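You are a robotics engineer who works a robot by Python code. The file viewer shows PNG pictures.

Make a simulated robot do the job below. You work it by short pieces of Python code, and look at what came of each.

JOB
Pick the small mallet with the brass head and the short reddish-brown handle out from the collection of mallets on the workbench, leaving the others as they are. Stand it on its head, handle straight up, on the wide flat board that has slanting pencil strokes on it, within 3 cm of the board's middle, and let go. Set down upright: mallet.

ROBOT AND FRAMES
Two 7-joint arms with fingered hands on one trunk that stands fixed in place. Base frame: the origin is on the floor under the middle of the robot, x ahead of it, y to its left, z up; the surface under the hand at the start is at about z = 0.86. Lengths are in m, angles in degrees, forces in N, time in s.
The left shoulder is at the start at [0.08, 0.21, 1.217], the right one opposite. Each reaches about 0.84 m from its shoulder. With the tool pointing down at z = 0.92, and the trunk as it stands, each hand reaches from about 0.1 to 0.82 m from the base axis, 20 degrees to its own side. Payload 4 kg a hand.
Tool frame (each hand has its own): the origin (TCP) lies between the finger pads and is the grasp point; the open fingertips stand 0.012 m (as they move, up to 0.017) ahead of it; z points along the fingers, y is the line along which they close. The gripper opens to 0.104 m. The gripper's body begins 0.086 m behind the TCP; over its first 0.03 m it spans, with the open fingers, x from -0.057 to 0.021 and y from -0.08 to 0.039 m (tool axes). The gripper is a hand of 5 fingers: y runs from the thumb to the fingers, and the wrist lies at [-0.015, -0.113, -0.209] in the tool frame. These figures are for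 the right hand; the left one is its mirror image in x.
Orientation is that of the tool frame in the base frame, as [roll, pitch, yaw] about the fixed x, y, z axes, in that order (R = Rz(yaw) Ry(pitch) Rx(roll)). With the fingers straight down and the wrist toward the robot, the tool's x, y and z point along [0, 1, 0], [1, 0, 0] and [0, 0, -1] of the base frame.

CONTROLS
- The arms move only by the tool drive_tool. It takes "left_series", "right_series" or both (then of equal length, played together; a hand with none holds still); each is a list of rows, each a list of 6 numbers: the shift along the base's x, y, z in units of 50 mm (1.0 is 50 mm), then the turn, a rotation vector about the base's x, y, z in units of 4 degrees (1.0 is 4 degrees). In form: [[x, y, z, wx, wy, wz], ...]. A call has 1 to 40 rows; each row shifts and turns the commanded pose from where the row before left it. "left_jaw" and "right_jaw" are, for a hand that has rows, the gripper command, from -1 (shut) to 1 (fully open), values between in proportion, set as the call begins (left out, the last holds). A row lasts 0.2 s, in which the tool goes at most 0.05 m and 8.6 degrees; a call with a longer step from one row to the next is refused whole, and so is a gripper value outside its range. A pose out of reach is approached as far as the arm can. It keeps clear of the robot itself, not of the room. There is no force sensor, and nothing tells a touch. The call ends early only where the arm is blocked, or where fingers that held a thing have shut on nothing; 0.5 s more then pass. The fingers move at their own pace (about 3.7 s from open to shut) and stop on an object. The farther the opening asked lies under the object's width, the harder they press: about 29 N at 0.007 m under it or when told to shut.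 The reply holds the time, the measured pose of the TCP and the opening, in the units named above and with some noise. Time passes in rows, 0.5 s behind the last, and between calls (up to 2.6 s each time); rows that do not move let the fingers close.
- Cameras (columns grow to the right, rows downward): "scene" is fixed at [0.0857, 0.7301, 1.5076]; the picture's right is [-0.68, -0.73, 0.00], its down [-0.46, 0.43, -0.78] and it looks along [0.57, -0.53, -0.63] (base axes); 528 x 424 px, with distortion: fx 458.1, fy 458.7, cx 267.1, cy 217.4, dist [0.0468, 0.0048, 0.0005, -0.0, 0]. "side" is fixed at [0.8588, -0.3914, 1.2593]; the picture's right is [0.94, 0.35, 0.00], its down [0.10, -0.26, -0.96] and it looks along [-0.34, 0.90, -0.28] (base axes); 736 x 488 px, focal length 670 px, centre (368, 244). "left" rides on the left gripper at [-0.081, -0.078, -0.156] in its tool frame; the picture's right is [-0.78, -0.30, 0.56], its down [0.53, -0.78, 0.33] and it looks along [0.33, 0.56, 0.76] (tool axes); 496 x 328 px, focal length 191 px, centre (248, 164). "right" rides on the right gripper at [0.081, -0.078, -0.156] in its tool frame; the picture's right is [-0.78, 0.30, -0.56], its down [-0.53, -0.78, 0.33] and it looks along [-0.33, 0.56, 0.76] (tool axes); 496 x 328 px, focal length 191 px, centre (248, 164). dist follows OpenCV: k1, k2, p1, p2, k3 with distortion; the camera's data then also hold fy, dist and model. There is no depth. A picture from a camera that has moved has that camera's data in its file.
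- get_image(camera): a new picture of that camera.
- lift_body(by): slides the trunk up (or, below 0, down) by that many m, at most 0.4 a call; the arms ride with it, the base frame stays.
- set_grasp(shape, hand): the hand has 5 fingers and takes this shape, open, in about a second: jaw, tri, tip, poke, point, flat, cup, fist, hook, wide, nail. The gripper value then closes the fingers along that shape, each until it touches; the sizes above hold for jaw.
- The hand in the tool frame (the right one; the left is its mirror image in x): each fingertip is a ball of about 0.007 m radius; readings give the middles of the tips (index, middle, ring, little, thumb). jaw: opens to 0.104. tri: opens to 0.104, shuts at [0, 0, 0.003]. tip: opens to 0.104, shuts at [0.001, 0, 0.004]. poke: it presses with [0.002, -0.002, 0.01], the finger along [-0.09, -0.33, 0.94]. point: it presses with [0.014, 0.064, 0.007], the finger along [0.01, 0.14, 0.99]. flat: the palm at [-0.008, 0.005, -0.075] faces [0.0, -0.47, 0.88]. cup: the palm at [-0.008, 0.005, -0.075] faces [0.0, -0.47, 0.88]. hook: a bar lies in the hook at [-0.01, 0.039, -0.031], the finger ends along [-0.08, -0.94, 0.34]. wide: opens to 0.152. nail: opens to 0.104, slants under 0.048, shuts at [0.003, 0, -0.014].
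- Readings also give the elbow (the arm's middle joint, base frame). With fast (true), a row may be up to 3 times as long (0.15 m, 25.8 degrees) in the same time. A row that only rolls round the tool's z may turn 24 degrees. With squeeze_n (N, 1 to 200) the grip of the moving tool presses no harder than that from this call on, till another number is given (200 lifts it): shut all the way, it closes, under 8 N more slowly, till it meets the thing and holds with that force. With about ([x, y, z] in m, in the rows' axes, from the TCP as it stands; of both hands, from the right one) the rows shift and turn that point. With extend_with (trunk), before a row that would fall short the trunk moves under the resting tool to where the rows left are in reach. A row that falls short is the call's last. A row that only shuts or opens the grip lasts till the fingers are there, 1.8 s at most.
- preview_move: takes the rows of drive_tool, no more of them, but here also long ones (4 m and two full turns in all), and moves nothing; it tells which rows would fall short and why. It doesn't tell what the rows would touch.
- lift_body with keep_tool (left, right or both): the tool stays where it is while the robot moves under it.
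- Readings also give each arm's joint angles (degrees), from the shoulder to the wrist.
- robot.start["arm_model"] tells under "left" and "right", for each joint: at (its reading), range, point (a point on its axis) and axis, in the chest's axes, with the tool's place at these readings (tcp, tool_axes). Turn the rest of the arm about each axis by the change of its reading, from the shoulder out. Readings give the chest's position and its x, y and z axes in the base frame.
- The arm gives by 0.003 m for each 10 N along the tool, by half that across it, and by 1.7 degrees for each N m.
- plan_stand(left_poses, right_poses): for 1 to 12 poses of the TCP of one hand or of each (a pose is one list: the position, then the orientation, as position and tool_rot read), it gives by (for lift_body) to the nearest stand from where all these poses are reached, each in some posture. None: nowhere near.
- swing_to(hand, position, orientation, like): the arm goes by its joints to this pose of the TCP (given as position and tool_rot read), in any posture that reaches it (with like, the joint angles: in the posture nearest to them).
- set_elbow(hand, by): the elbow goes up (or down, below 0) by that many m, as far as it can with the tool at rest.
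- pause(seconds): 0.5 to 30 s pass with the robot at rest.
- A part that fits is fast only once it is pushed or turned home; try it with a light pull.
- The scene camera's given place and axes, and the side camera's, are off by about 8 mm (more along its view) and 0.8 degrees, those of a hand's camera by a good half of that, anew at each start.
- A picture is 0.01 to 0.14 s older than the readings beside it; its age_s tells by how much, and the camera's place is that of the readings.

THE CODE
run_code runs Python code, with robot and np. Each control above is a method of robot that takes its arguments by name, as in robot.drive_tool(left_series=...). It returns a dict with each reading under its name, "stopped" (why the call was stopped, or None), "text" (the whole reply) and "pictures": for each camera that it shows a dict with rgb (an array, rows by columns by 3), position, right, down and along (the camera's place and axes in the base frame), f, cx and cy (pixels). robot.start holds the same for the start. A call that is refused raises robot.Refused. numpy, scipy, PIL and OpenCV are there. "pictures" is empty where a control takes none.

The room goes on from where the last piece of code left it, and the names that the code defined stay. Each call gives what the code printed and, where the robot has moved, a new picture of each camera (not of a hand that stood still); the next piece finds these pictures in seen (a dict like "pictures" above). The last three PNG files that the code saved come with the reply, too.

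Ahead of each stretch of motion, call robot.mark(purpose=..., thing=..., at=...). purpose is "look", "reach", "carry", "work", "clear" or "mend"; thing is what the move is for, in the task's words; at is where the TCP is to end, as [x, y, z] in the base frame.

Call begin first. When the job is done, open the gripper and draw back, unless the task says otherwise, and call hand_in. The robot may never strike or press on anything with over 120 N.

Request:
begin()

```text
The code runs in /workdir/runs/start0.
time_s: 0.0
left_position: [0.3592, 0.368, 1.1278]
left_tool_rot: [-179.9, 0.0, 90.0]
left_grip_width: 0.1039
left_shape: jaw
left_fingertips: [[-0.0062, 0.0577, 0.0029], [0.0113, 0.0589, 0.0038], [0.0282, 0.0598, 0.0005], [0.0432, 0.0569, -0.0192], [-0.0001, -0.0592, 0.0028]]
left_joint angles: [-100.7, -66.5, 146.3, 119.9, 74.4, -114.8, 16.4]
left_elbow: [0.1162, 0.4758, 1.0819]
right_position: [0.5833, 0.0186, 1.1854]
right_tool_rot: [-179.8, 0.1, 90.0]
right_grip_width: 0.1038
right_shape: jaw
right_fingertips: [[0.0056, 0.058, 0.0026], [-0.0106, 0.0593, 0.0047], [-0.028, 0.0586, -0.0006], [-0.0423, 0.0576, -0.0192], [-0.0007, -0.0591, 0.0016]]
right_joint angles: [-11.6, 82.9, -29.4, 67.5, 15.5, -111.8, 35.6]
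right_elbow: [0.3729, -0.1619, 1.1639]
trunk travel left (down, up): [-0.592, 0.248]
chest position: [0.0029, 0.0015, 1.2162]
chest axes: [[1.0, -0.0002, -0.0025], [0.0002, 1.0, -0.0014], [0.0025, 0.0014, 1.0]]
at 0 s; pictures: scene, right, left, side
```

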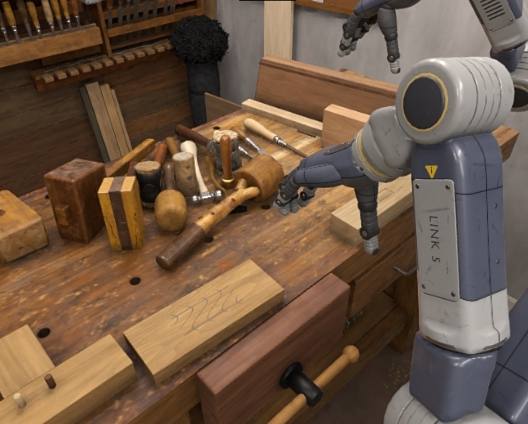

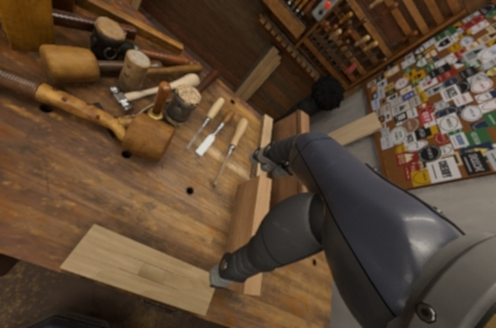

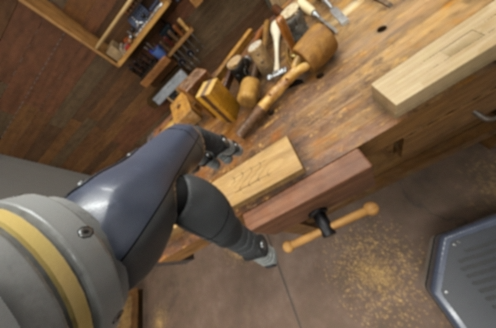

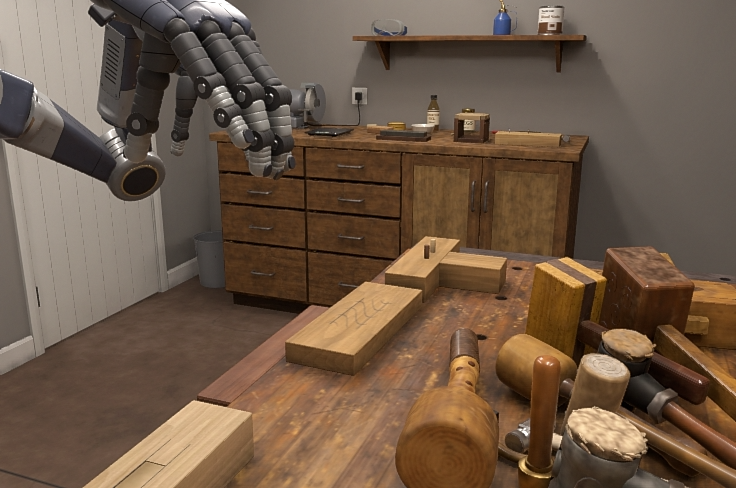

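```python
from PIL import Image
import json
S=robot.start
print(S.keys())
P=S['pictures']
for k,v in P.items():
    print(k,{a:b for a,b in v.items() if a!='rgb'})
def crop(p,box,s,name):
    im=Image.fromarray(np.asarray(p['rgb']).astype(np.uint8)).crop(box)
    im=im.resize((im.width*s,im.height*s),Image.BICUBIC); im.save(name)
crop(P['scene'],(130,100,310,260),6,'a.png')
crop(P['side'],(460,300,736,488),4,'b.png')
crop(P['right'],(80,30,240,180),6,'c.png')
print(S['arm_model'])
```

```text
dict_keys(['stopped', 'text', 'time_s', 'left_position', 'left_tool_rot', 'left_grip_width', 'left_shape', 'left_fingertips', 'left_joint angles', 'left_elbow', 'right_position', 'right_tool_rot', 'right_grip_width', 'right_shape', 'right_fingertips', 'right_joint angles', 'right_elbow', 'trunk travel left (down, up)', 'chest position', 'chest axes', 'pictures', 'arm_model'])
scene {'position': array([0.0857, 0.7301, 1.5076]), 'right': array([-0.6826, -0.7308,  0.    ]), 'down': array([-0.4585,  0.4283, -0.7787]), 'along': array([ 0.5691, -0.5315, -0.6274]), 'f': 458.1, 'cx': 267.1, 'cy': 217.4, 'fy': 458.7, 'dist': array([ 0.0468,  0.0048,  0.0005, -0.    ,  0.    ]), 'model': 'radial', 'age_s': 0.134}
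right {'position': array([0.5052, 0.098 , 1.3417]), 'right': array([ 0.2976, -0.7753,  0.5572]), 'down': array([-0.7754, -0.5368, -0.3326]), 'along': array([ 0.5569, -0.3331, -0.7609]), 'f': 190.9, 'cx': 248.0, 'cy': 164.0, 'age_s': 0.107}
left {'position': array([0.2826, 0.2874, 1.2833]), 'right': array([-0.2969, -0.7778, -0.5541]), 'down': array([-0.7772,  0.5339, -0.3331]), 'along': array([ 0.5548,  0.3318, -0.763 ]), 'f': 190.9, 'cx': 248.0, 'cy': 164.0, 'age_s': 0.114}
side {'position': array([ 0.8588, -0.3914,  1.2593]), 'right': array([0.9356, 0.3532, 0.    ]), 'down': array([ 0.0993, -0.2632, -0.9596]), 'along': array([-0.3389,  0.8978, -0.2813]), 'f': 670.4, 'cx': 368.0, 'cy': 244.0, 'age_s': 0.127}
{'left': {'at': [-100.68, -66.49, 146.27, 119.85, 74.42, -114.8, 16.37], 'range': [[-107.0, 107.0], [-66.0, 124.0], [-147.0, 147.0], [2.0, 147.0], [-164.0, 164.0], [-115.0, 115.0], [-172.0, 172.0]], 'point': [[0.0768, 0.2082, 0.0706], [0.077, 0.2083, 0.0006], [0.0923, 0.2894, -0.0352], [0.1161, 0.4743, -0.1339], [0.1494, 0.4319, -0.052], [0.2391, 0.3796, 0.1236], [0.2815, 0.3796, 0.0679]], 'axis': [[-0.0025, -0.0014, 1.0], [-0.9827, 0.1854, -0.0022], [-0.171, -0.9017, 0.3972], [0.7774, -0.3711, -0.5078], [-0.4399, 0.2563, -0.8607], [-0.2242, -0.9594, -0.1711], [-0.6049, -0.0007, 0.7963]], 'slides': [False, False, False, False, False, False, False], 'tcp': [0.3534, 0.3648, -0.0852], 'tool_axes': [[-0.0002, 1.0, 0.0007], [1.0, 0.0002, 0.0039], [0.0039, 0.0007, -1.0]]}, 'right': {'at': [-11.59, 82.88, -29.43, 67.52, 15.5, -111.77, 35.65], 'range': [[-107.0, 107.0], [-66.0, 124.0], [-147.0, 147.0], [2.0, 147.0], [-164.0, 164.0], [-115.0, 115.0], [-172.0, 172.0]], 'point': [[0.0768, -0.2118, 0.07], [0.077, -0.2117, 0.0], [0.1645, -0.1938, -0.0109], [0.3686, -0.1619, -0.0537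], [0.3868, -0.1099, 0.0274], [0.4636, 0.0002, 0.181], [0.5059, 0.0003, 0.1253]], 'axis': [[0.0025, 0.0014, -1.0], [0.2008, -0.9796, -0.0009], [0.9724, 0.1994, -0.1213], [0.2334, -0.8417, 0.4869], [0.3765, 0.5399, 0.7529], [0.4644, -0.8131, 0.3509], [0.6048, 0.0018, -0.7963]], 'slides': [False, False, False, False, False, False, False], 'tcp': [0.5778, 0.0157, -0.0277], 'tool_axes': [[-0.0004, 1.0, 0.002], [1.0, 0.0004, 0.0038], [0.0038, 0.002, -1.0]]}}
at 0 s; pictures: a.png, b.png, c.png
```

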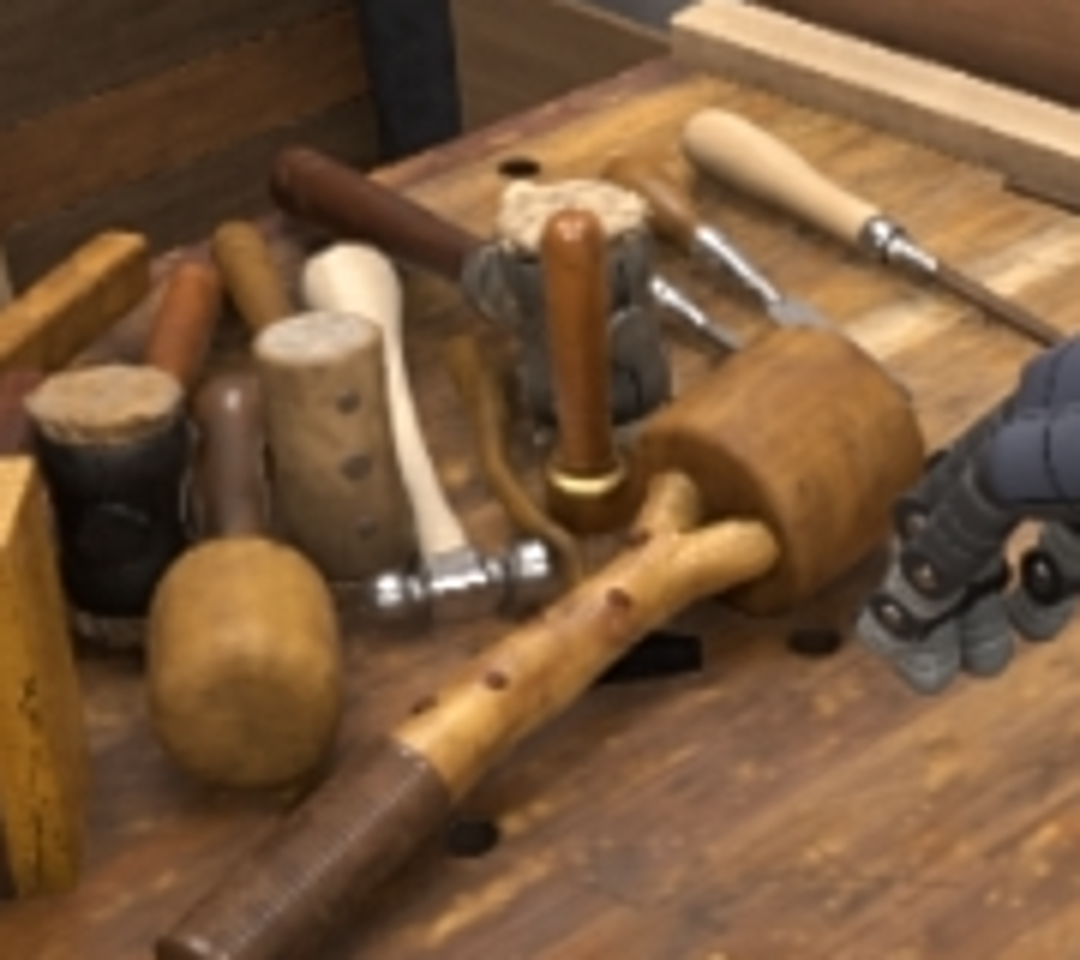

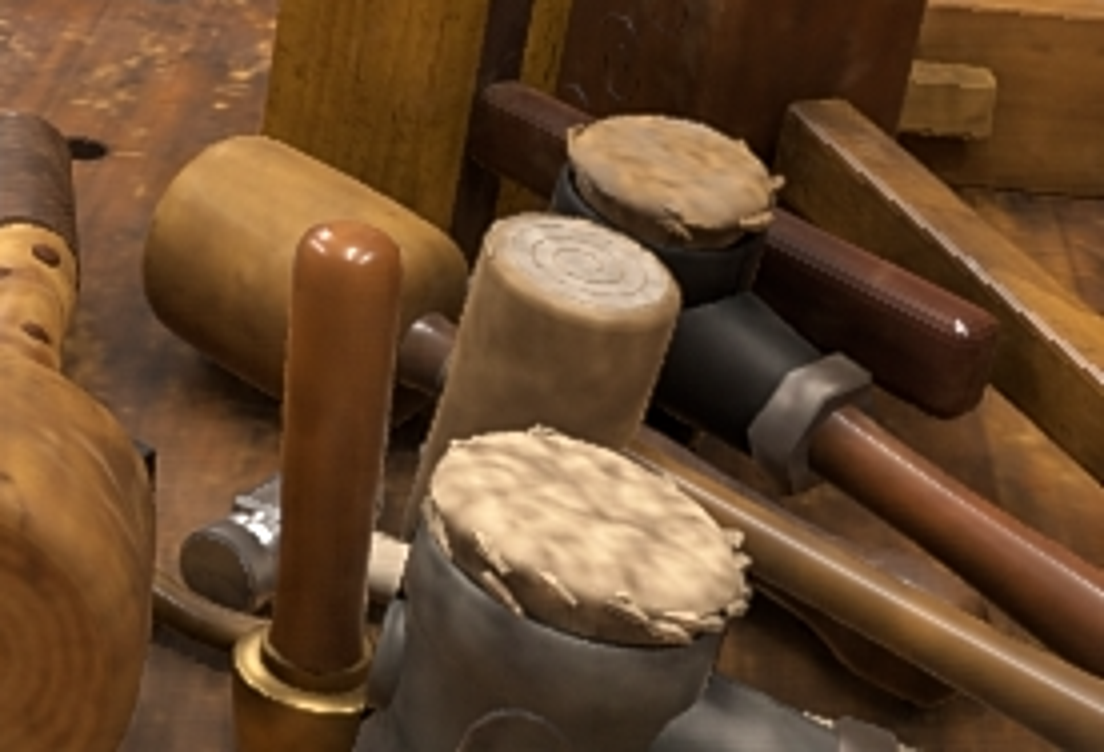

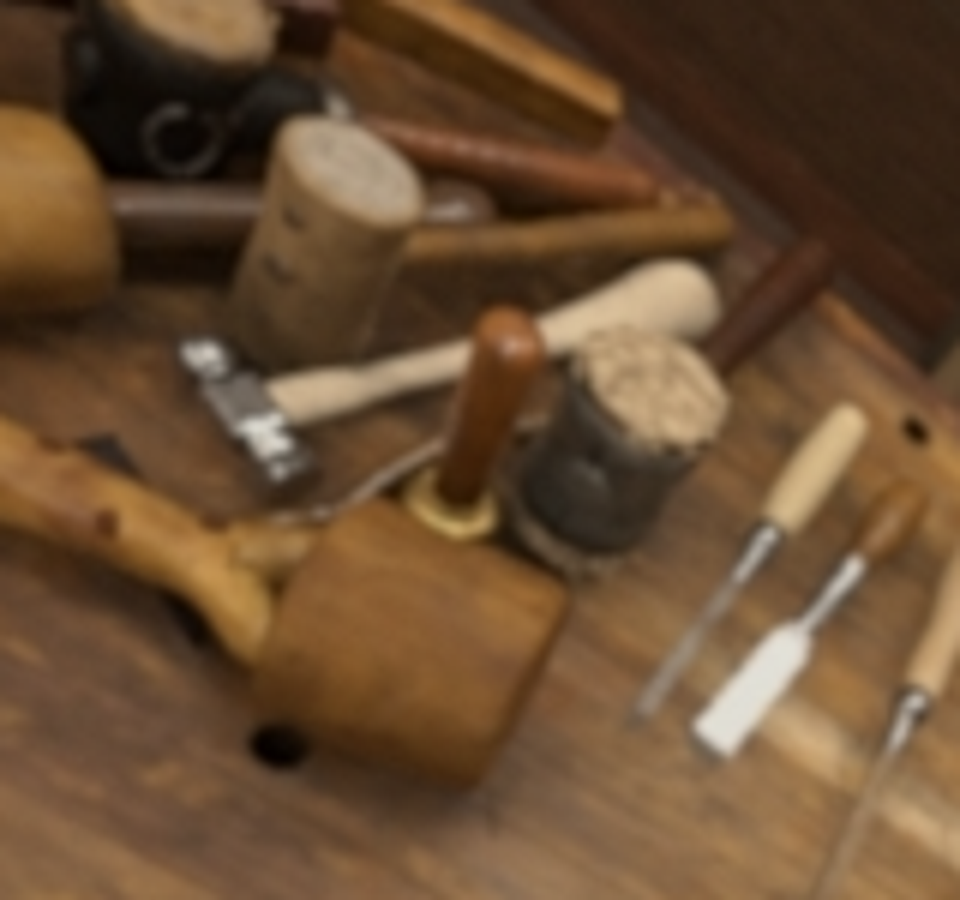

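```python
import cv2
def ray(p,u,v):
    fy=p.get('fy',p['f'])
    if 'dist' in p:
        K=np.array([[p['f'],0,p['cx']],[0,fy,p['cy']],[0,0,1]])
        x,y=cv2.undistortPoints(np.array([[[u,v]]],float),K,np.array(p['dist'],float))[0,0]
    else: x,y=(u-p['cx'])/p['f'],(v-p['cy'])/fy
    d=np.array(p['along'])+x*np.array(p['right'])+y*np.array(p['down'])
    return np.array(p['position']),d/np.linalg.norm(d)
def proj(p,X):
    d=np.array(X)-p['position']; z=d@p['along']; x=d@p['right']/z; y=d@p['down']/z
    if 'dist' in p:
        k1,k2,p1,p2,k3=p['dist']; r=x*x+y*y; s=1+k1*r+k2*r*r
        x,y=x*s+2*p1*x*y+p2*(r+2*x*x),y*s+p1*(r+2*y*y)+2*p2*x*y
    return np.array([p['cx']+p['f']*x,p['cy']+p.get('fy',p['f'])*y])
def tri(obs):
    A=np.zeros((3,3));b=np.zeros(3);rs=[]
    for p,u,v in obs:
        o,d=ray(p,u,v);M=np.eye(3)-np.outer(d,d);A+=M;b+=M@o;rs.append((o,M))
    X=np.linalg.solve(A,b)
    return X.round(4),[round(np.linalg.norm(M@(X-o)),4) for o,M in rs]
def onz(p,u,v,z):
    o,d=ray(p,u,v);return (o+d*(z-o[2])/d[2]).round(4)
sc,sd,rt,lf=P['scene'],P['side'],P['right'],P['left']
print('top',tri([(sc,130+573/6,100+222/6),(sd,460+348/4,300+236/4),(rt,80+510/6,30+332/6)]))
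print('collar',tri([(sc,130+587/6,100+470/6),(sd,460+312/4,300+660/4),(rt,80+453/6,30+503/6)]))
print('grey top',tri([(sc,130+573/6,100+207/6),(sd,460+585/4,300+520/4),(rt,80+652/6,30+385/6)]))
print('wood top',tri([(sc,130+317/6,100+337/6),(sd,460+583/4,300+262/4),(rt,80+358/6,30+170/6)]))
crop(sc,(100,240,310,400),5,'a.png')
crop(sd,(260,220,530,390),4,'b.png')
crop(lf,(190,0,360,220),5,'c.png')
```

```text
top (array([0.8119, 0.1816, 0.996 ]), [np.float64(0.0101), np.float64(0.0069), np.float64(0.0097)])
collar (array([0.8119, 0.1808, 0.8858]), [np.float64(0.0092), np.float64(0.0062), np.float64(0.0099)])
grey top (array([0.8671, 0.1388, 0.9614]), [np.float64(0.0126), np.float64(0.0074), np.float64(0.0122)])
wood top (array([0.863 , 0.2652, 0.9594]), [np.float64(0.0091), np.float64(0.0067), np.float64(0.0092)])
at 0 s; pictures: a.png, b.png, c.png
```

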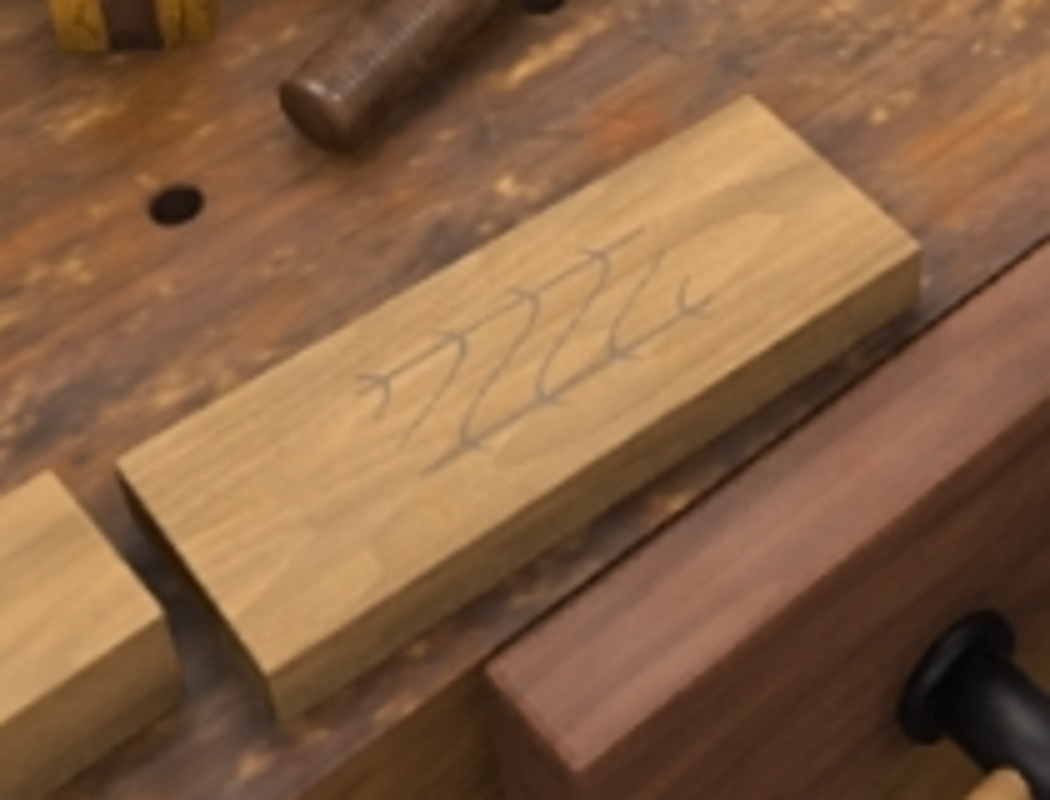

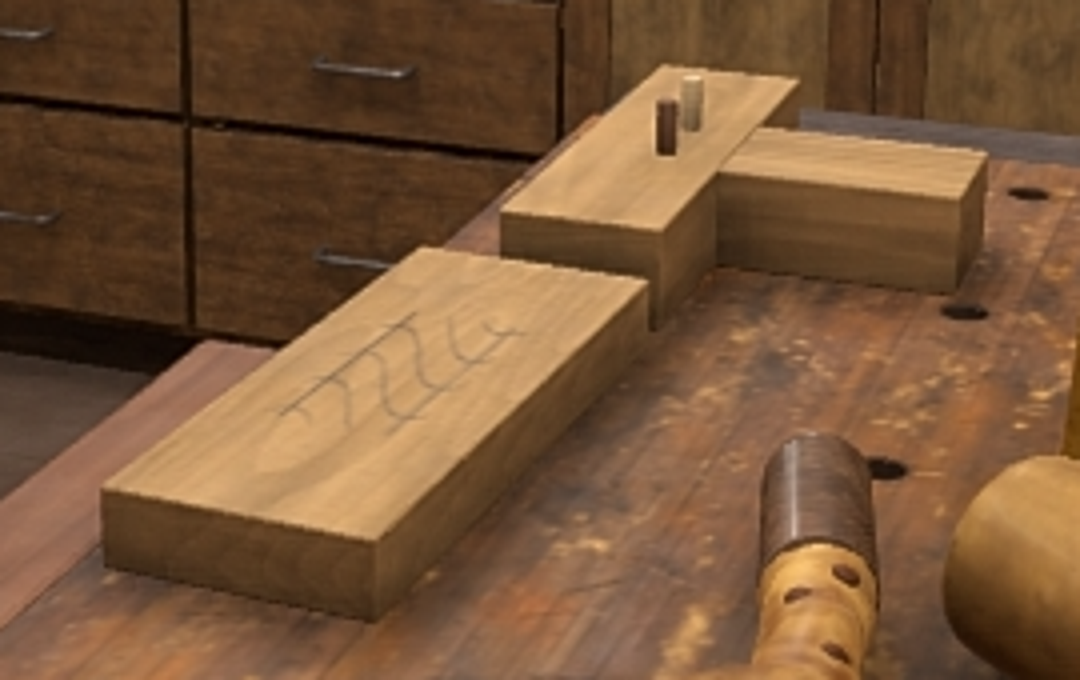

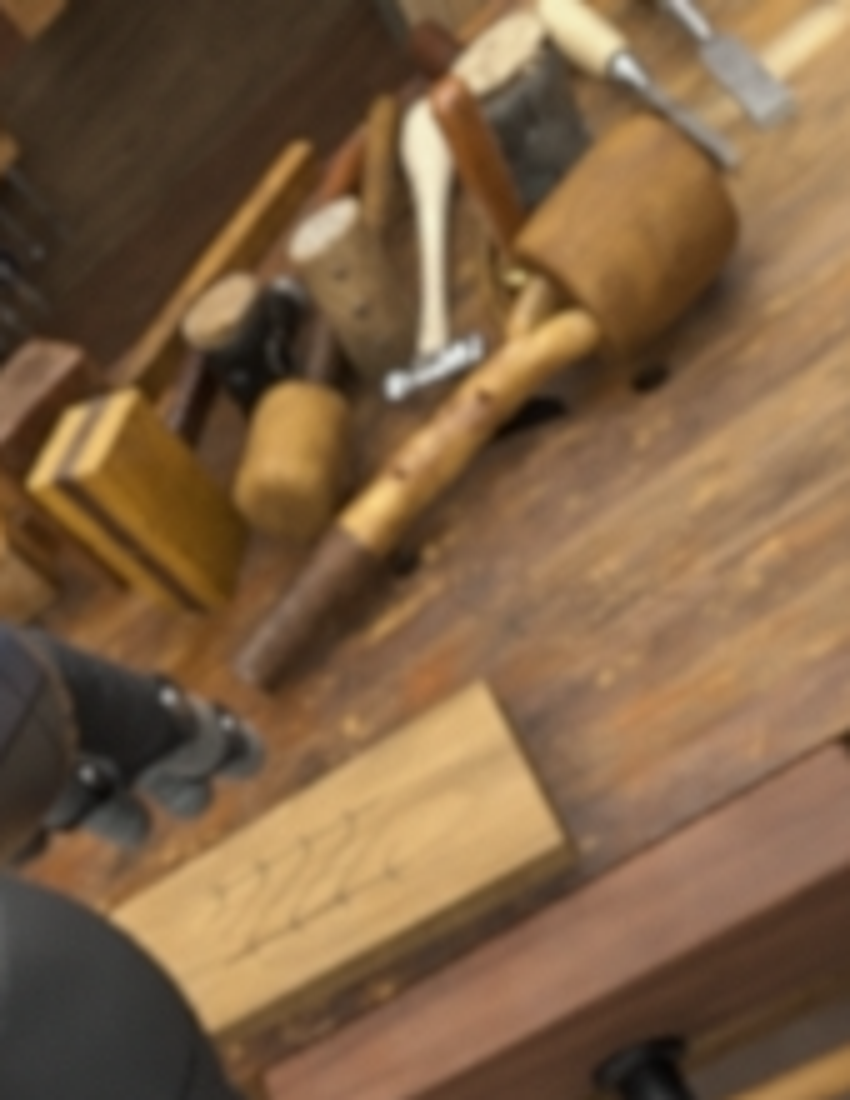

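```python
from scipy.spatial.transform import Rotation as Rot
from PIL import ImageDraw
def RR(rpy): return Rot.from_euler('xyz',rpy,degrees=True).as_matrix()
def tips(S,h): return np.array(S[h+'_position'])+np.array(S[h+'_fingertips'])@RR(S[h+'_tool_rot']).T
def cropm(p,box,s,name,pts=()):
    im=Image.fromarray(np.asarray(p['rgb']).astype(np.uint8)).crop(box)
    im=im.resize((im.width*s,im.height*s),Image.BICUBIC); d=ImageDraw.Draw(im)
    for i,X in enumerate(pts):
        u,v=(proj(p,X)-box[:2])*s
        d.ellipse([u-4,v-4,u+4,v+4],outline=(0,255,0)); d.text((u+6,v),str(i),fill=(0,255,0))
    im.save(name)
T=list(tips(S,'left'))+list(tips(S,'right'))
cropm(sc,(260,0,440,270),4,'a.png',T)
cropm(sd,(110,70,320,200),5,'b.png',T)
cropm(rt,(40,130,300,328),4,'c.png',T)
```

```text
at 0 s; pictures: a.png, b.png, c.png
```

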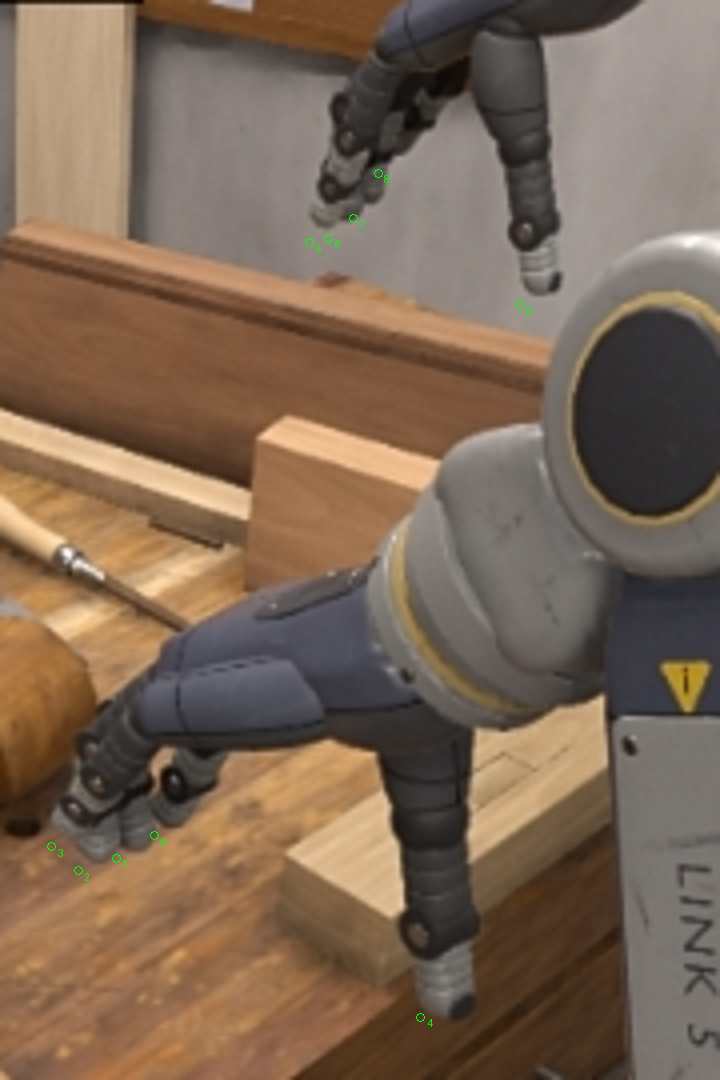

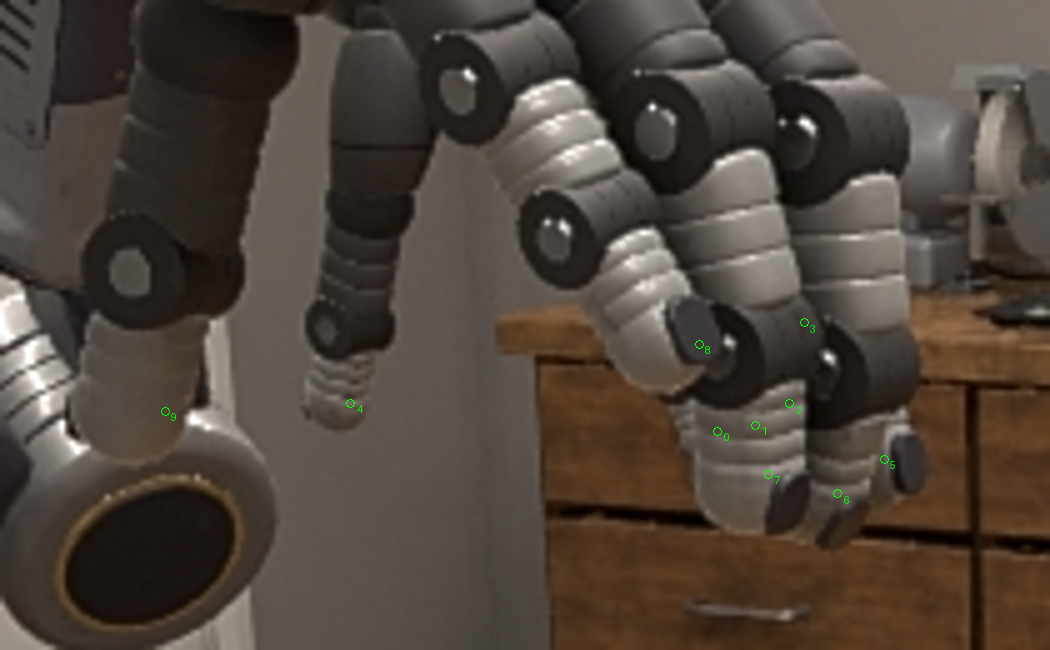

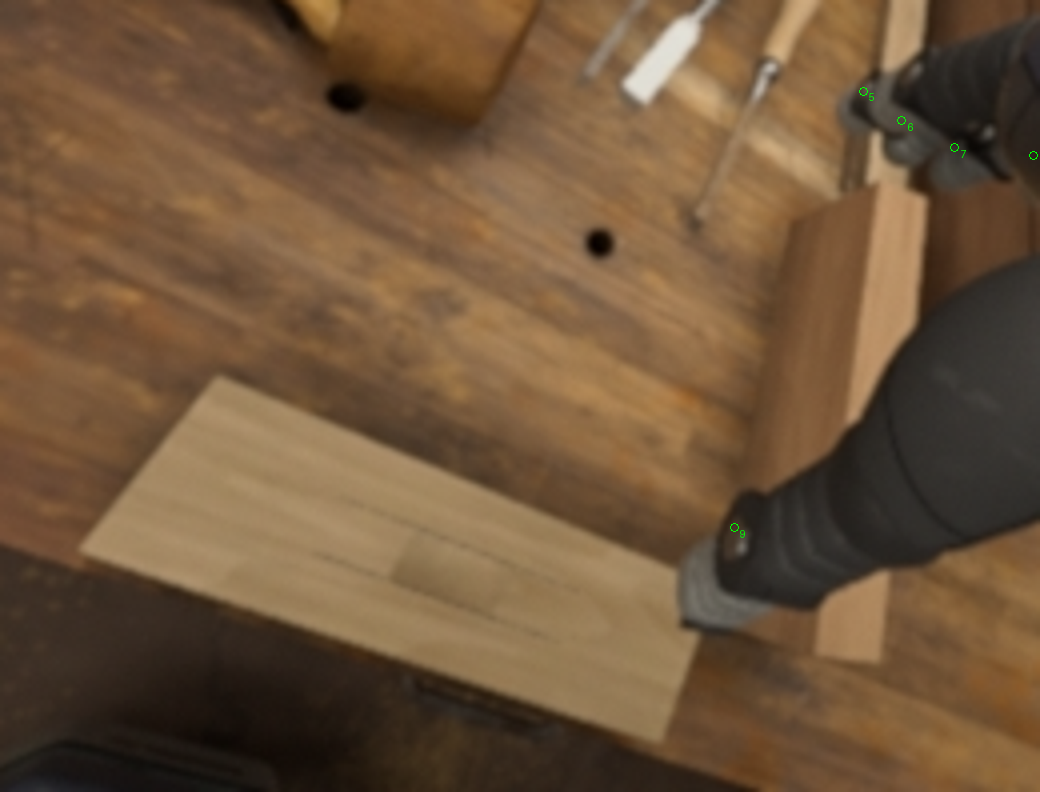

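```python
cropm(lf,(170,110,400,290),5,'a.png',T)
cropm(lf,(330,0,496,130),6,'b.png',T)
cropm(sd,(70,290,400,488),3,'c.png',T)
```

```text
at 0 s; pictures: a.png, b.png, c.png
```

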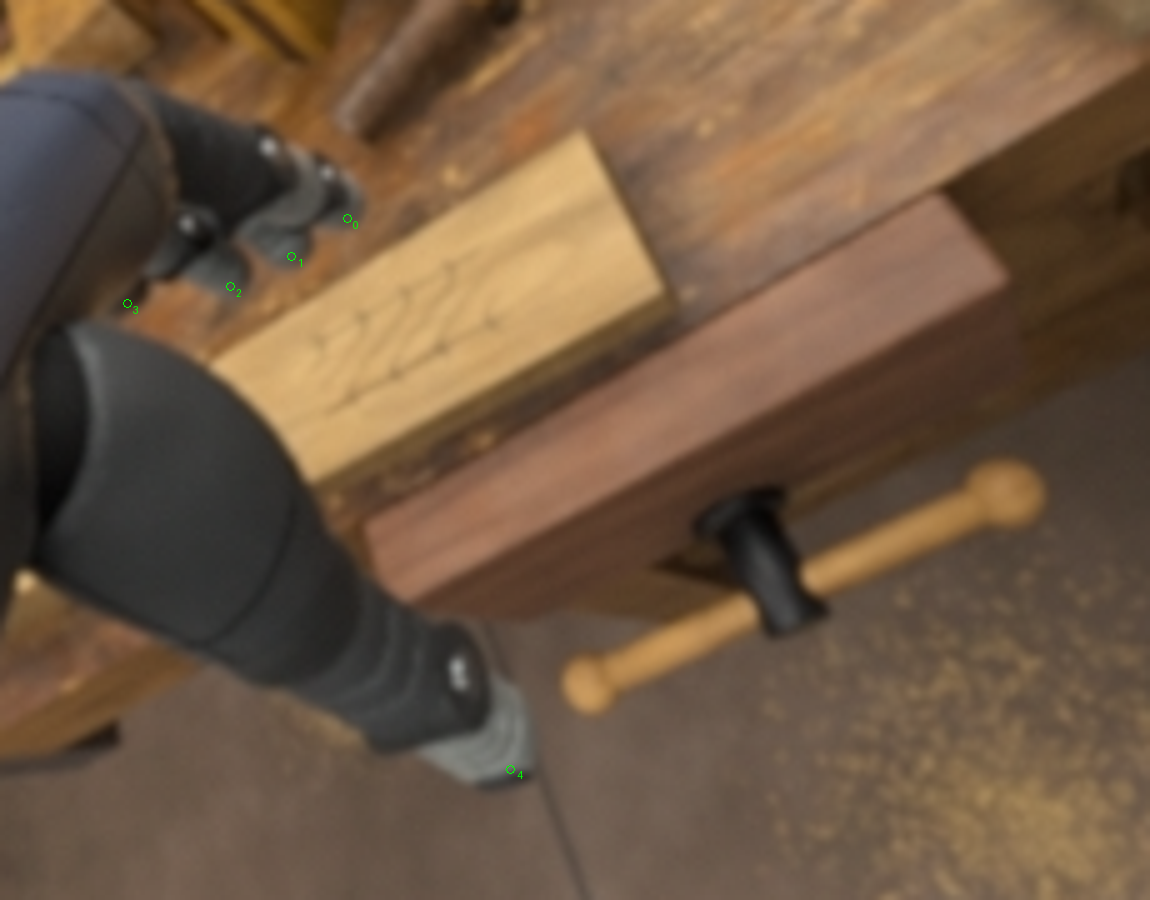

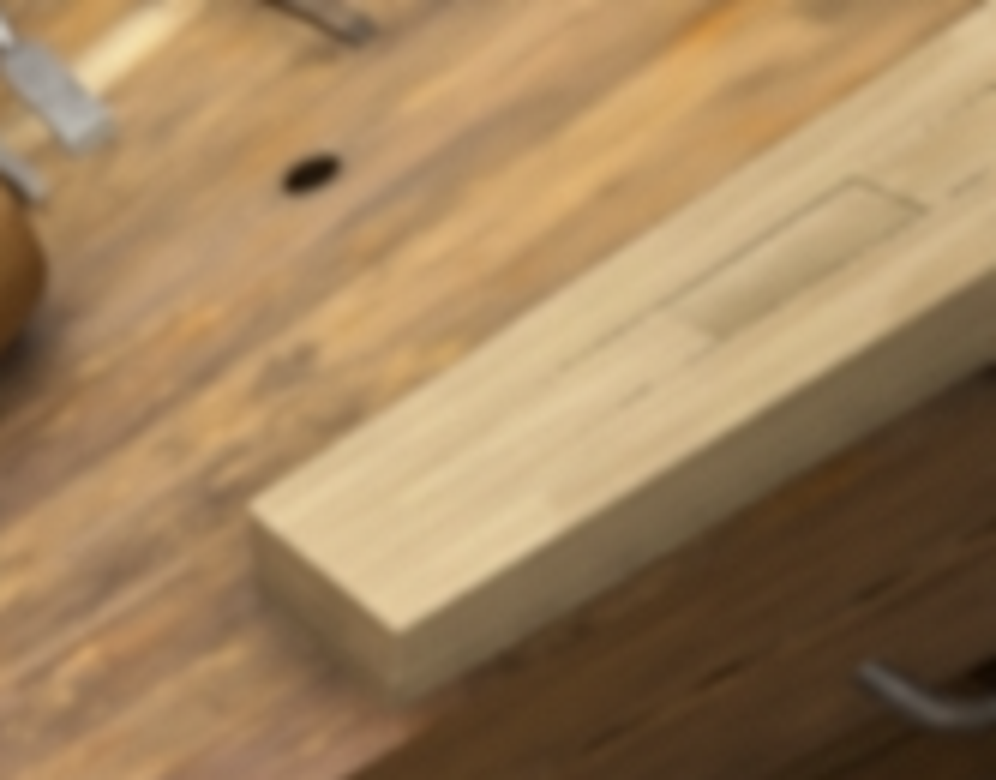

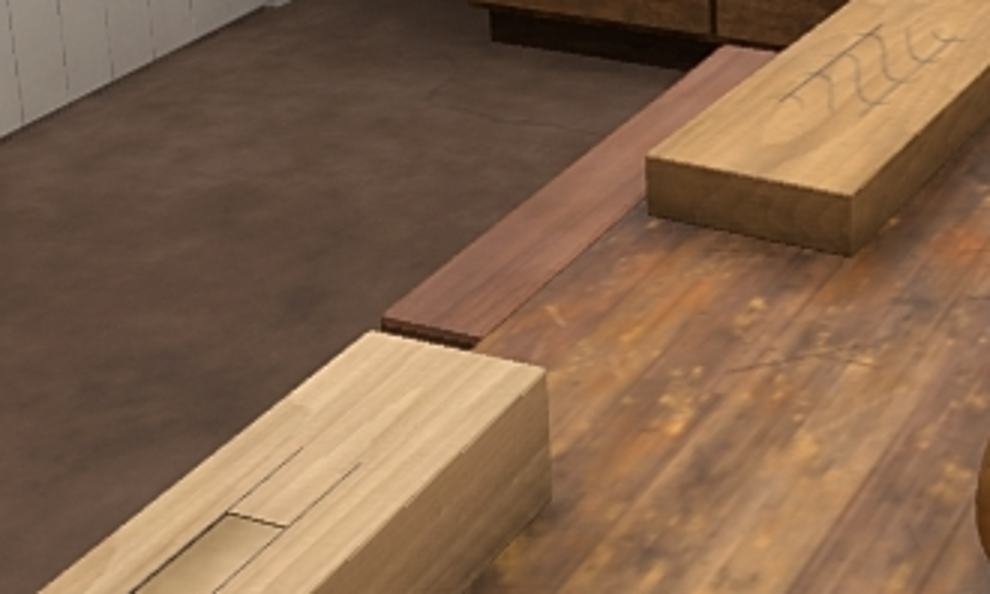

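```python
from scipy.optimize import least_squares
def c(x0,y0,s,u,v): return (x0+u/s,y0+v/s)
OB={
'top':{'scene':c(130,100,6,573,238),'side':c(460,300,4,347,270),'right':c(80,30,6,508,340),'left':c(190,0,5,451,98)},
'collar':{'scene':c(130,100,6,587,470),'side':c(460,300,4,310,665),'right':c(80,30,6,453,503)},
'grey':{'scene':c(130,100,6,573,207),'side':c(460,300,4,585,520),'right':c(80,30,6,652,385),'left':c(190,0,5,497,50)},
'wood':{'scene':c(130,100,6,317,337),'side':c(460,300,4,583,262),'right':c(80,30,6,358,170),'left':c(190,0,5,324,228)},
'black':{'scene':c(130,100,6,105,394),'side':c(460,300,4,672,168),'left':c(190,0,5,218,305)},
'A':{'scene':c(100,240,5,748,95),'side':c(260,220,4,377,541),'left':c(170,110,5,583,129)},
'B':{'scene':c(100,240,5,921,246),'side':c(260,220,4,102,488),'left':c(170,110,5,668,291)},
'C':{'scene':c(100,240,5,271,676),'side':c(260,220,4,420,248)},
'D':{'scene':c(100,240,5,116,464),'side':c(260,220,4,648,281)},
'h1':{'scene':c(130,100,6,813,641),'right':c(80,30,6,278,746),'left':c(190,0,5,650,377)},
'h3':{'scene':c(100,240,5,176,204),'side':c(260,220,4,882,468)},
'h4':{'scene':c(130,100,6,519,166),'right':c(80,30,6,916,430)},
'h5':{'right':c(40,130,4,599,242),'left':c(330,0,6,311,173)},
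'm1':{'scene':c(260,0,4,285,853),'side':c(70,290,3,546,370),'right':c(40,130,4,218,375),'left':c(330,0,6,248,507)},
'm2':{'scene':c(260,0,4,389,922),'side':c(70,290,3,372,331),'right':c(40,130,4,79,549),'left':c(330,0,6,396,634)},
'v1':{'side':c(70,290,3,382,318),'left':c(170,110,5,1011,277)},
'v2':{'scene':c(100,240,5,578,772),'side':c(70,290,3,723,45)},
'v3':{'scene':c(100,240,5,487,665),'left':c(170,110,5,364,522)},
't1':{'scene':c(100,240,5,50,470),'side':c(260,220,4,662,231)},
't2':{'scene':c(100,240,5,163,611),'side':c(260,220,4,500,210)},
}
KN=[('scene',T[4],c(260,0,4,444,996)),('scene',T[9],c(260,0,4,540,280)),('scene',T[5],c(260,0,4,325,214)),('scene',T[0],c(260,0,4,172,808)),('scene',T[1],c(260,0,4,137,830)),('scene',T[2],c(260,0,4,100,843)),
('side',T[9],c(110,70,5,128,415)),('side',T[4],c(110,70,5,337,402)),('side',T[8],c(110,70,5,665,348)),('side',T[7],c(110,70,5,745,485)),
('right',T[9],c(40,130,4,715,585)),('right',T[5],c(40,130,4,862,110)),('right',T[6],c(40,130,4,905,143)),('right',T[7],c(40,130,4,953,168)),
('left',T[4],c(170,110,5,495,742)),('left',T[0],c(170,110,5,337,202)),('left',T[1],c(170,110,5,285,240)),('left',T[2],c(170,110,5,222,270))]
cams=['scene','side','right','left']
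def corr(p,x):
    q=dict(p);M=np.array([p['right'],p['down'],p['along']]).T
    q['position']=p['position']+M@x[:3]
    M2=M@Rot.from_rotvec(x[3:6]).as_matrix()
    q['right'],q['down'],q['along']=M2.T
    return q
names=list(OB)
X0=np.array([tri([(P[k],*uv) for k,uv in OB[n].items()])[0] for n in names])
def res(x):
    C={k:corr(P[k],x[6*i:6*i+6]) for i,k in enumerate(cams)};X=x[24:].reshape(-1,3);r=[]
    for i,k in enumerate(cams):
        s=1 if i<2 else .6
        r+=list(x[6*i:6*i+6]/(s*np.array([.006,.006,.012,.01,.01,.01])))
    for n,Xn in zip(names,X):
        for k,uv in OB[n].items(): r+=list((proj(C[k],Xn)-uv)/(0.9 if k=='side' else 0.5))
    for k,Xk,uv in KN: r+=list((proj(C[k],Xk)-uv)/(2.0 if k in('scene','side') else 3))
    z=[X[names.index(n),2] for n in('h1','h3','h4','h5')];r+=list((z-np.mean(z))/.001)
    z=[X[names.index(n),2] for n in'ABCD'];r+=list((z-np.mean(z))/.001)
    return np.array(r)
so=least_squares(res,np.r_[np.zeros(24),X0.ravel()],loss='soft_l1',x_scale=.01)
CO={k:so.x[6*i:6*i+6] for i,k in enumerate(cams)}
for k in cams: print(k,(CO[k][:3]*1000).round(1),np.degrees(CO[k][3:]).round(2))
XS=dict(zip(names,so.x[24:].reshape(-1,3)))
C={k:corr(P[k],CO[k]) for k in cams}
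for n in names: print(n,XS[n].round(4),[(proj(C[k],XS[n])-uv).round(1).tolist() for k,uv in OB[n].items()])
for k,Xk,uv in KN: print(k,(proj(C[k],Xk)-uv).round(1))
print('board mid',np.mean([XS[n] for n in 'ABCD'],0))
```

```text
scene [-4.8  1.1  5.1] [-0.7  -0.13 -0.13]
side [ 2.2 -2.5 10.2] [ 0.01 -0.   -0.27]
right [ 1.3 -4.2  8.4] [ 0.29  0.13 -0.13]
left [ 1.8  2.7 -4.5] [-0.12  0.    0.11]
top [0.8149 0.1866 0.9849] [[-0.1, -0.2], [0.2, -0.5], [0.1, 0.7], [-0.0, 0.4]]
collar [0.8142 0.187  0.8813] [[0.2, -0.3], [-0.1, 0.4], [-0.4, -0.3]]
grey [0.8692 0.1445 0.9574] [[-0.0, 0.6], [-0.2, -0.1], [1.1, -0.3], [-0.1, 0.0]]
wood [0.8647 0.271  0.9551] [[-0.1, -0.3], [-0.2, 0.9], [-0.4, 0.1], [-0.4, -0.4]]
black [0.8858 0.3484 0.9524] [[0.1, 0.3], [0.3, -0.4], [0.1, -0.1]]
A [0.5697 0.3326 0.8874] [[-0.1, -0.0], [-0.3, 0.3], [-0.1, -0.0]]
B [0.4705 0.3372 0.8872] [[0.2, 0.2], [-0.3, 0.2], [-0.6, -0.4]]
C [0.4832 0.5957 0.8872] [[-0.0, -0.0], [-0.2, -0.1]]
D [0.5823 0.5915 0.8872] [[-0.1, -0.0], [-0.2, 0.1]]
h1 [0.6925 0.1781 0.8597] [[-0.0, 0.0], [0.1, -0.0], [0.1, 0.2]]
h3 [0.6949 0.51   0.8592] [[-0.0, -0.1], [-0.1, -0.2]]
h4 [1.0587 0.0319 0.8595] [[0.1, 0.1], [0.1, -0.2]]
h5 [0.6917 0.0126 0.8595] [[-0.0, -0.0], [0.0, 0.0]]
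m1 [0.5395 0.1356 0.9079] [[-0.3, 0.3], [0.3, -0.3], [0.1, 0.2], [0.2, -0.1]]
m2 [0.4703 0.1365 0.9072] [[0.0, -0.3], [0.2, 0.2], [-0.1, -0.1], [0.2, 0.2]]
v1 [0.4117 0.2218 0.8564] [[0.1, -0.0], [0.1, 0.0]]
v2 [0.4118 0.539  0.857 ] [[0.1, 0.0], [0.2, -0.1]]
v3 [0.4588 0.5384 0.8584] [[-0.0, -0.0], [0.1, 0.1]]
t1 [0.5824 0.6109 0.9022] [[-0.0, -0.0], [-0.0, 0.0]]
t2 [0.5133 0.6109 0.9027] [[0.0, 0.0], [0.2, -0.1]]
scene [-0.  -0.6]
scene [ 0.4 -1.4]
scene [ 0.8 -0.5]
scene [0.6 0.6]
scene [-0.5  0.7]
scene [-0.7  0.6]
side [ 0.1 -0.2]
side [-0.6  0.3]
side [0.7 0.2]
side [-0.9 -0.5]
right [ 1.  -2.1]
right [-1.  -0.4]
right [-1.8 -1.1]
right [ 0.1 -0.4]
left [ 0.5 -1.1]
left [0.6 0.8]
left [0.2 0.8]
left [0.8 0.8]
board mid [0.52645233 0.46425406 0.88726805]
at 0 s; pictures: none, as the robot has not moved
```

```python
R0=np.array([[0,1,0],[1,0,0],[0,0,-1.]]).T
def ori(a,phi,th=0): return (Rot.from_euler('z',a,degrees=True)*Rot.from_euler('y',-th,degrees=True)*Rot.from_euler('x',-phi,degrees=True)).as_matrix()@R0
def rows_from(poses):
    return [list(map(float,np.r_[(p1-p0)/.05,Rot.from_matrix(R1@Ra.T).as_rotvec(degrees=True)/4])) for (p0,Ra),(p1,R1) in zip(poses[:-1],poses[1:])]
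def bez(Q,t):
    Q=[np.array(q,float) for q in Q]
    while len(Q)>1: Q=[a*(1-t)+b*t for a,b in zip(Q[:-1],Q[1:])]
    return Q[0]
def path(Q,Ra,Rb,n,r0=0,r1=1):
    ts=np.linspace(0,1,400);pts=np.array([bez(Q,t) for t in ts]);L=np.r_[0,np.cumsum(np.linalg.norm(np.diff(pts,axis=0),axis=1))];L/=L[-1]
    w=Rot.from_matrix(Rb@Ra.T).as_rotvec();out=[]
    for i in range(n+1):
        s=(1-np.cos(np.pi*i/n))/2
        out.append((bez(Q,np.interp(s,L,ts)),Rot.from_rotvec(w*np.clip((s-r0)/(r1-r0),0,1)).as_matrix()@Ra))
    return out
M=np.array([0.8147,0.1867,0.970])
p0=np.array(S['left_position']);Rs=RR(S['left_tool_rot'])
print('big mallet', tri([(C['scene'],*c(130,100,6,780,468)),(C['right'],*c(80,30,6,410,640)),(C['left'],*c(190,0,5,628,235)),(C['side'],448,442)]))
for a,phi,th in [(45,30,0),(35,22,4),(0,0,13)]:
    Rg=ori(a,phi,th);g=M-Rg@[0.002,0,0.006];pre=g+[-0.012,0,0.065]
    ps=path([p0,(p0+pre)/2+[0.05,0,0.03],pre],Rs,Rg,16)+path([pre,g],Rg,Rg,5)[1:]
    r=robot.preview_move(left_series=rows_from(ps));print(a,phi,th,r['text'])
```

```text
big mallet (array([0.7342, 0.1563, 0.909 ]), [np.float64(0.0011), np.float64(0.0038), np.float64(0.004), np.float64(0.0012)])
45 30 0 left hand would fall short: row 4, 5, 6, 7, 8, 9, 10, 11, 12, 13, 14, 15 (row 4: joint 1, 2 at its end (1 is at the shoulder); short by 0.029 m and 3.0 degrees; another posture of the arm reaches the last pose; with extend_with the robot looks for a place from which the rows are in reach)
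left fingertips at the last pose, as now bent (base frame): [[0.858, 0.223, 0.978], [0.849, 0.234, 0.969], [0.837, 0.246, 0.964], [0.819, 0.26, 0.973], [0.771, 0.144, 0.976]]
35 22 4 left hand would fall short: row 4, 5, 6, 7, 8, 9, 10, 11, 12, 13, 14, 15 (row 4: joint 1, 2 at its end (1 is at the shoulder); short by 0.03 m and 2.0 degrees; another posture of the arm reaches the last pose; with extend_with the robot looks for a place from which the rows are in reach)
left fingertips at the last pose, as now bent (base frame): [[0.864, 0.213, 0.981], [0.856, 0.227, 0.974], [0.847, 0.242, 0.971], [0.832, 0.257, 0.983], [0.765, 0.151, 0.971]]
0 0 13 left hand would fall short: row 4, 5, 6, 7, 8, 9, 10, 11, 12, 13, 14, 15 (row 4: joint 1, 2 at its end (1 is at the shoulder); short by 0.03 m and 1.0 degrees; another posture of the arm reaches the last pose; with extend_with the robot looks for a place from which the rows are in reach)
left fingertips at the last pose, as now bent (base frame): [[0.869, 0.177, 0.988], [0.87, 0.194, 0.987], [0.87, 0.211, 0.991], [0.863, 0.226, 1.009], [0.755, 0.183, 0.962]]
at 0 s; pictures: scene, side
```

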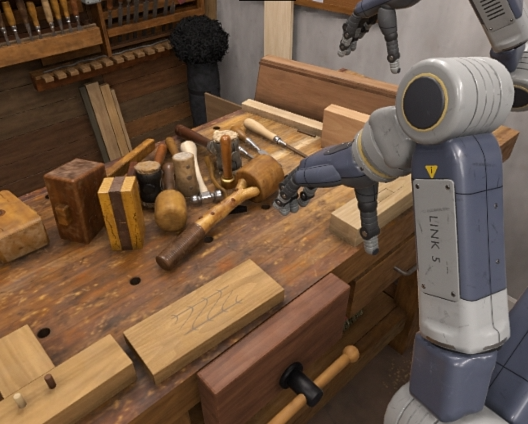

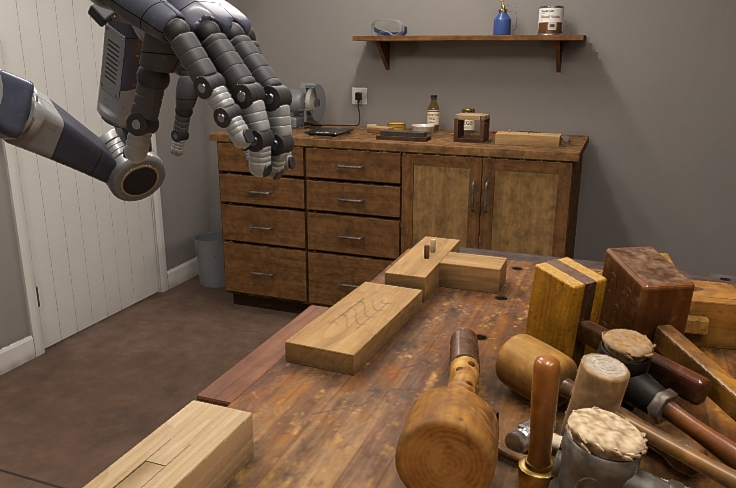

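```python
AM=S['arm_model']['left'];q0=np.array(AM['at']);RG=np.array(AM['range'])
CP=np.array(S['chest position']);CA=np.array(S['chest axes']).T
def fk(q,full=False):
    Rm=np.eye(3);t=np.zeros(3);pts=[]
    for i in range(7):
        p=np.array(AM['point'][i]);a=np.array(AM['axis'][i]);a=a/np.linalg.norm(a)
        pts.append(CP+CA@(Rm@p+t))
        Ri=Rot.from_rotvec(a*np.radians(q[i]-q0[i])).as_matrix()
        t=t+Rm@(p-Ri@p);Rm=Rm@Ri
    pos=CP+CA@(Rm@AM['tcp']+t);R=CA@Rm@np.array(AM['tool_axes']).T
    return (pos,R,pts) if full else (pos,R)
def ik(p,R,qs,w=1e-4):
    def f(q):
        a,b=fk(q);return np.r_[(a-p)*10,Rot.from_matrix(b@R.T).as_rotvec()*3,w*(q-qs)]
    s=least_squares(f,np.clip(qs,RG[:,0]+.6,RG[:,1]-.6),bounds=(RG[:,0]+.5,RG[:,1]-.5))
    return s.x,np.linalg.norm(s.fun[:3])/10,np.degrees(np.linalg.norm(s.fun[3:6])/3)
np.set_printoptions(suppress=True,linewidth=160)
print(fk(q0))
Rg=ori(45,30,0);g=M-Rg@[0.002,0,0.006]
rng=np.random.default_rng(0)
for nm,pp in [('pre',g+[-0.04,0.0,0.11]),('g',g)]:
  for j3 in(-40,0,40,80,120):
    q,e,er=ik(pp,Rg,np.array([0,60,j3,40,-j3,-60,0.]));print(nm,q.round(0),round(e,4),round(er,1),fk(q,1)[2][3].round(3))
# heights of tall things
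print(tri([(C['scene'],136,176),(C['side'],597,283)]),tri([(C['scene'],43,176),(C['side'],607,249)]))
```

```text
(array([0.35615996, 0.36611004, 1.12960578]), array([[ 0.00000175,  1.00000979,  0.00140014],
       [ 1.00000102,  0.00000546, -0.00070078],
       [-0.0006995 ,  0.00139972, -1.00001073]]))
pre [  9.  74. -29.  48.  12. -73.  68.] 0.0 0.0 [0.358 0.265 1.115]
pre [ -5.  71.   7.  48. -16. -73.  53.] 0.0 0.0 [0.356 0.183 1.1  ]
pre [-18.  77.  43.  48. -43. -66.  41.] 0.0 0.0 [0.35  0.108 1.134]
pre [-25.  89.  76.  48. -71. -54.  32.] 0.0 0.0 [0.343 0.064 1.207]
pre [ -24.  104.  110.   48. -104.  -39.   31.] 0.0 0.0 [0.336 0.073 1.294]
g [  6.  73. -36.  27.  15. -52.  71.] 0.0 0.0 [0.358 0.251 1.111]
g [ -3.  70.   4.  27. -15. -52.  60.] 0.0 0.0 [0.355 0.195 1.095]
g [-11.  73.  42.  27. -44. -48.  50.] 0.0 0.0 [0.355 0.144 1.116]
g [-15.  80.  78.  27. -76. -40.  44.] 0.0 0.0 [0.36  0.114 1.162]
g [ -14.   88.  113.   27. -111.  -32.   45.] 0.0 0.0 [0.366 0.118 1.215]
(array([0.8394, 0.406 , 0.9867]), [np.float64(0.0113), np.float64(0.0113)]) (array([0.863 , 0.5525, 1.0136]), [np.float64(0.0189), np.float64(0.0189)])
at 0 s; pictures: none, as the robot has not moved
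```

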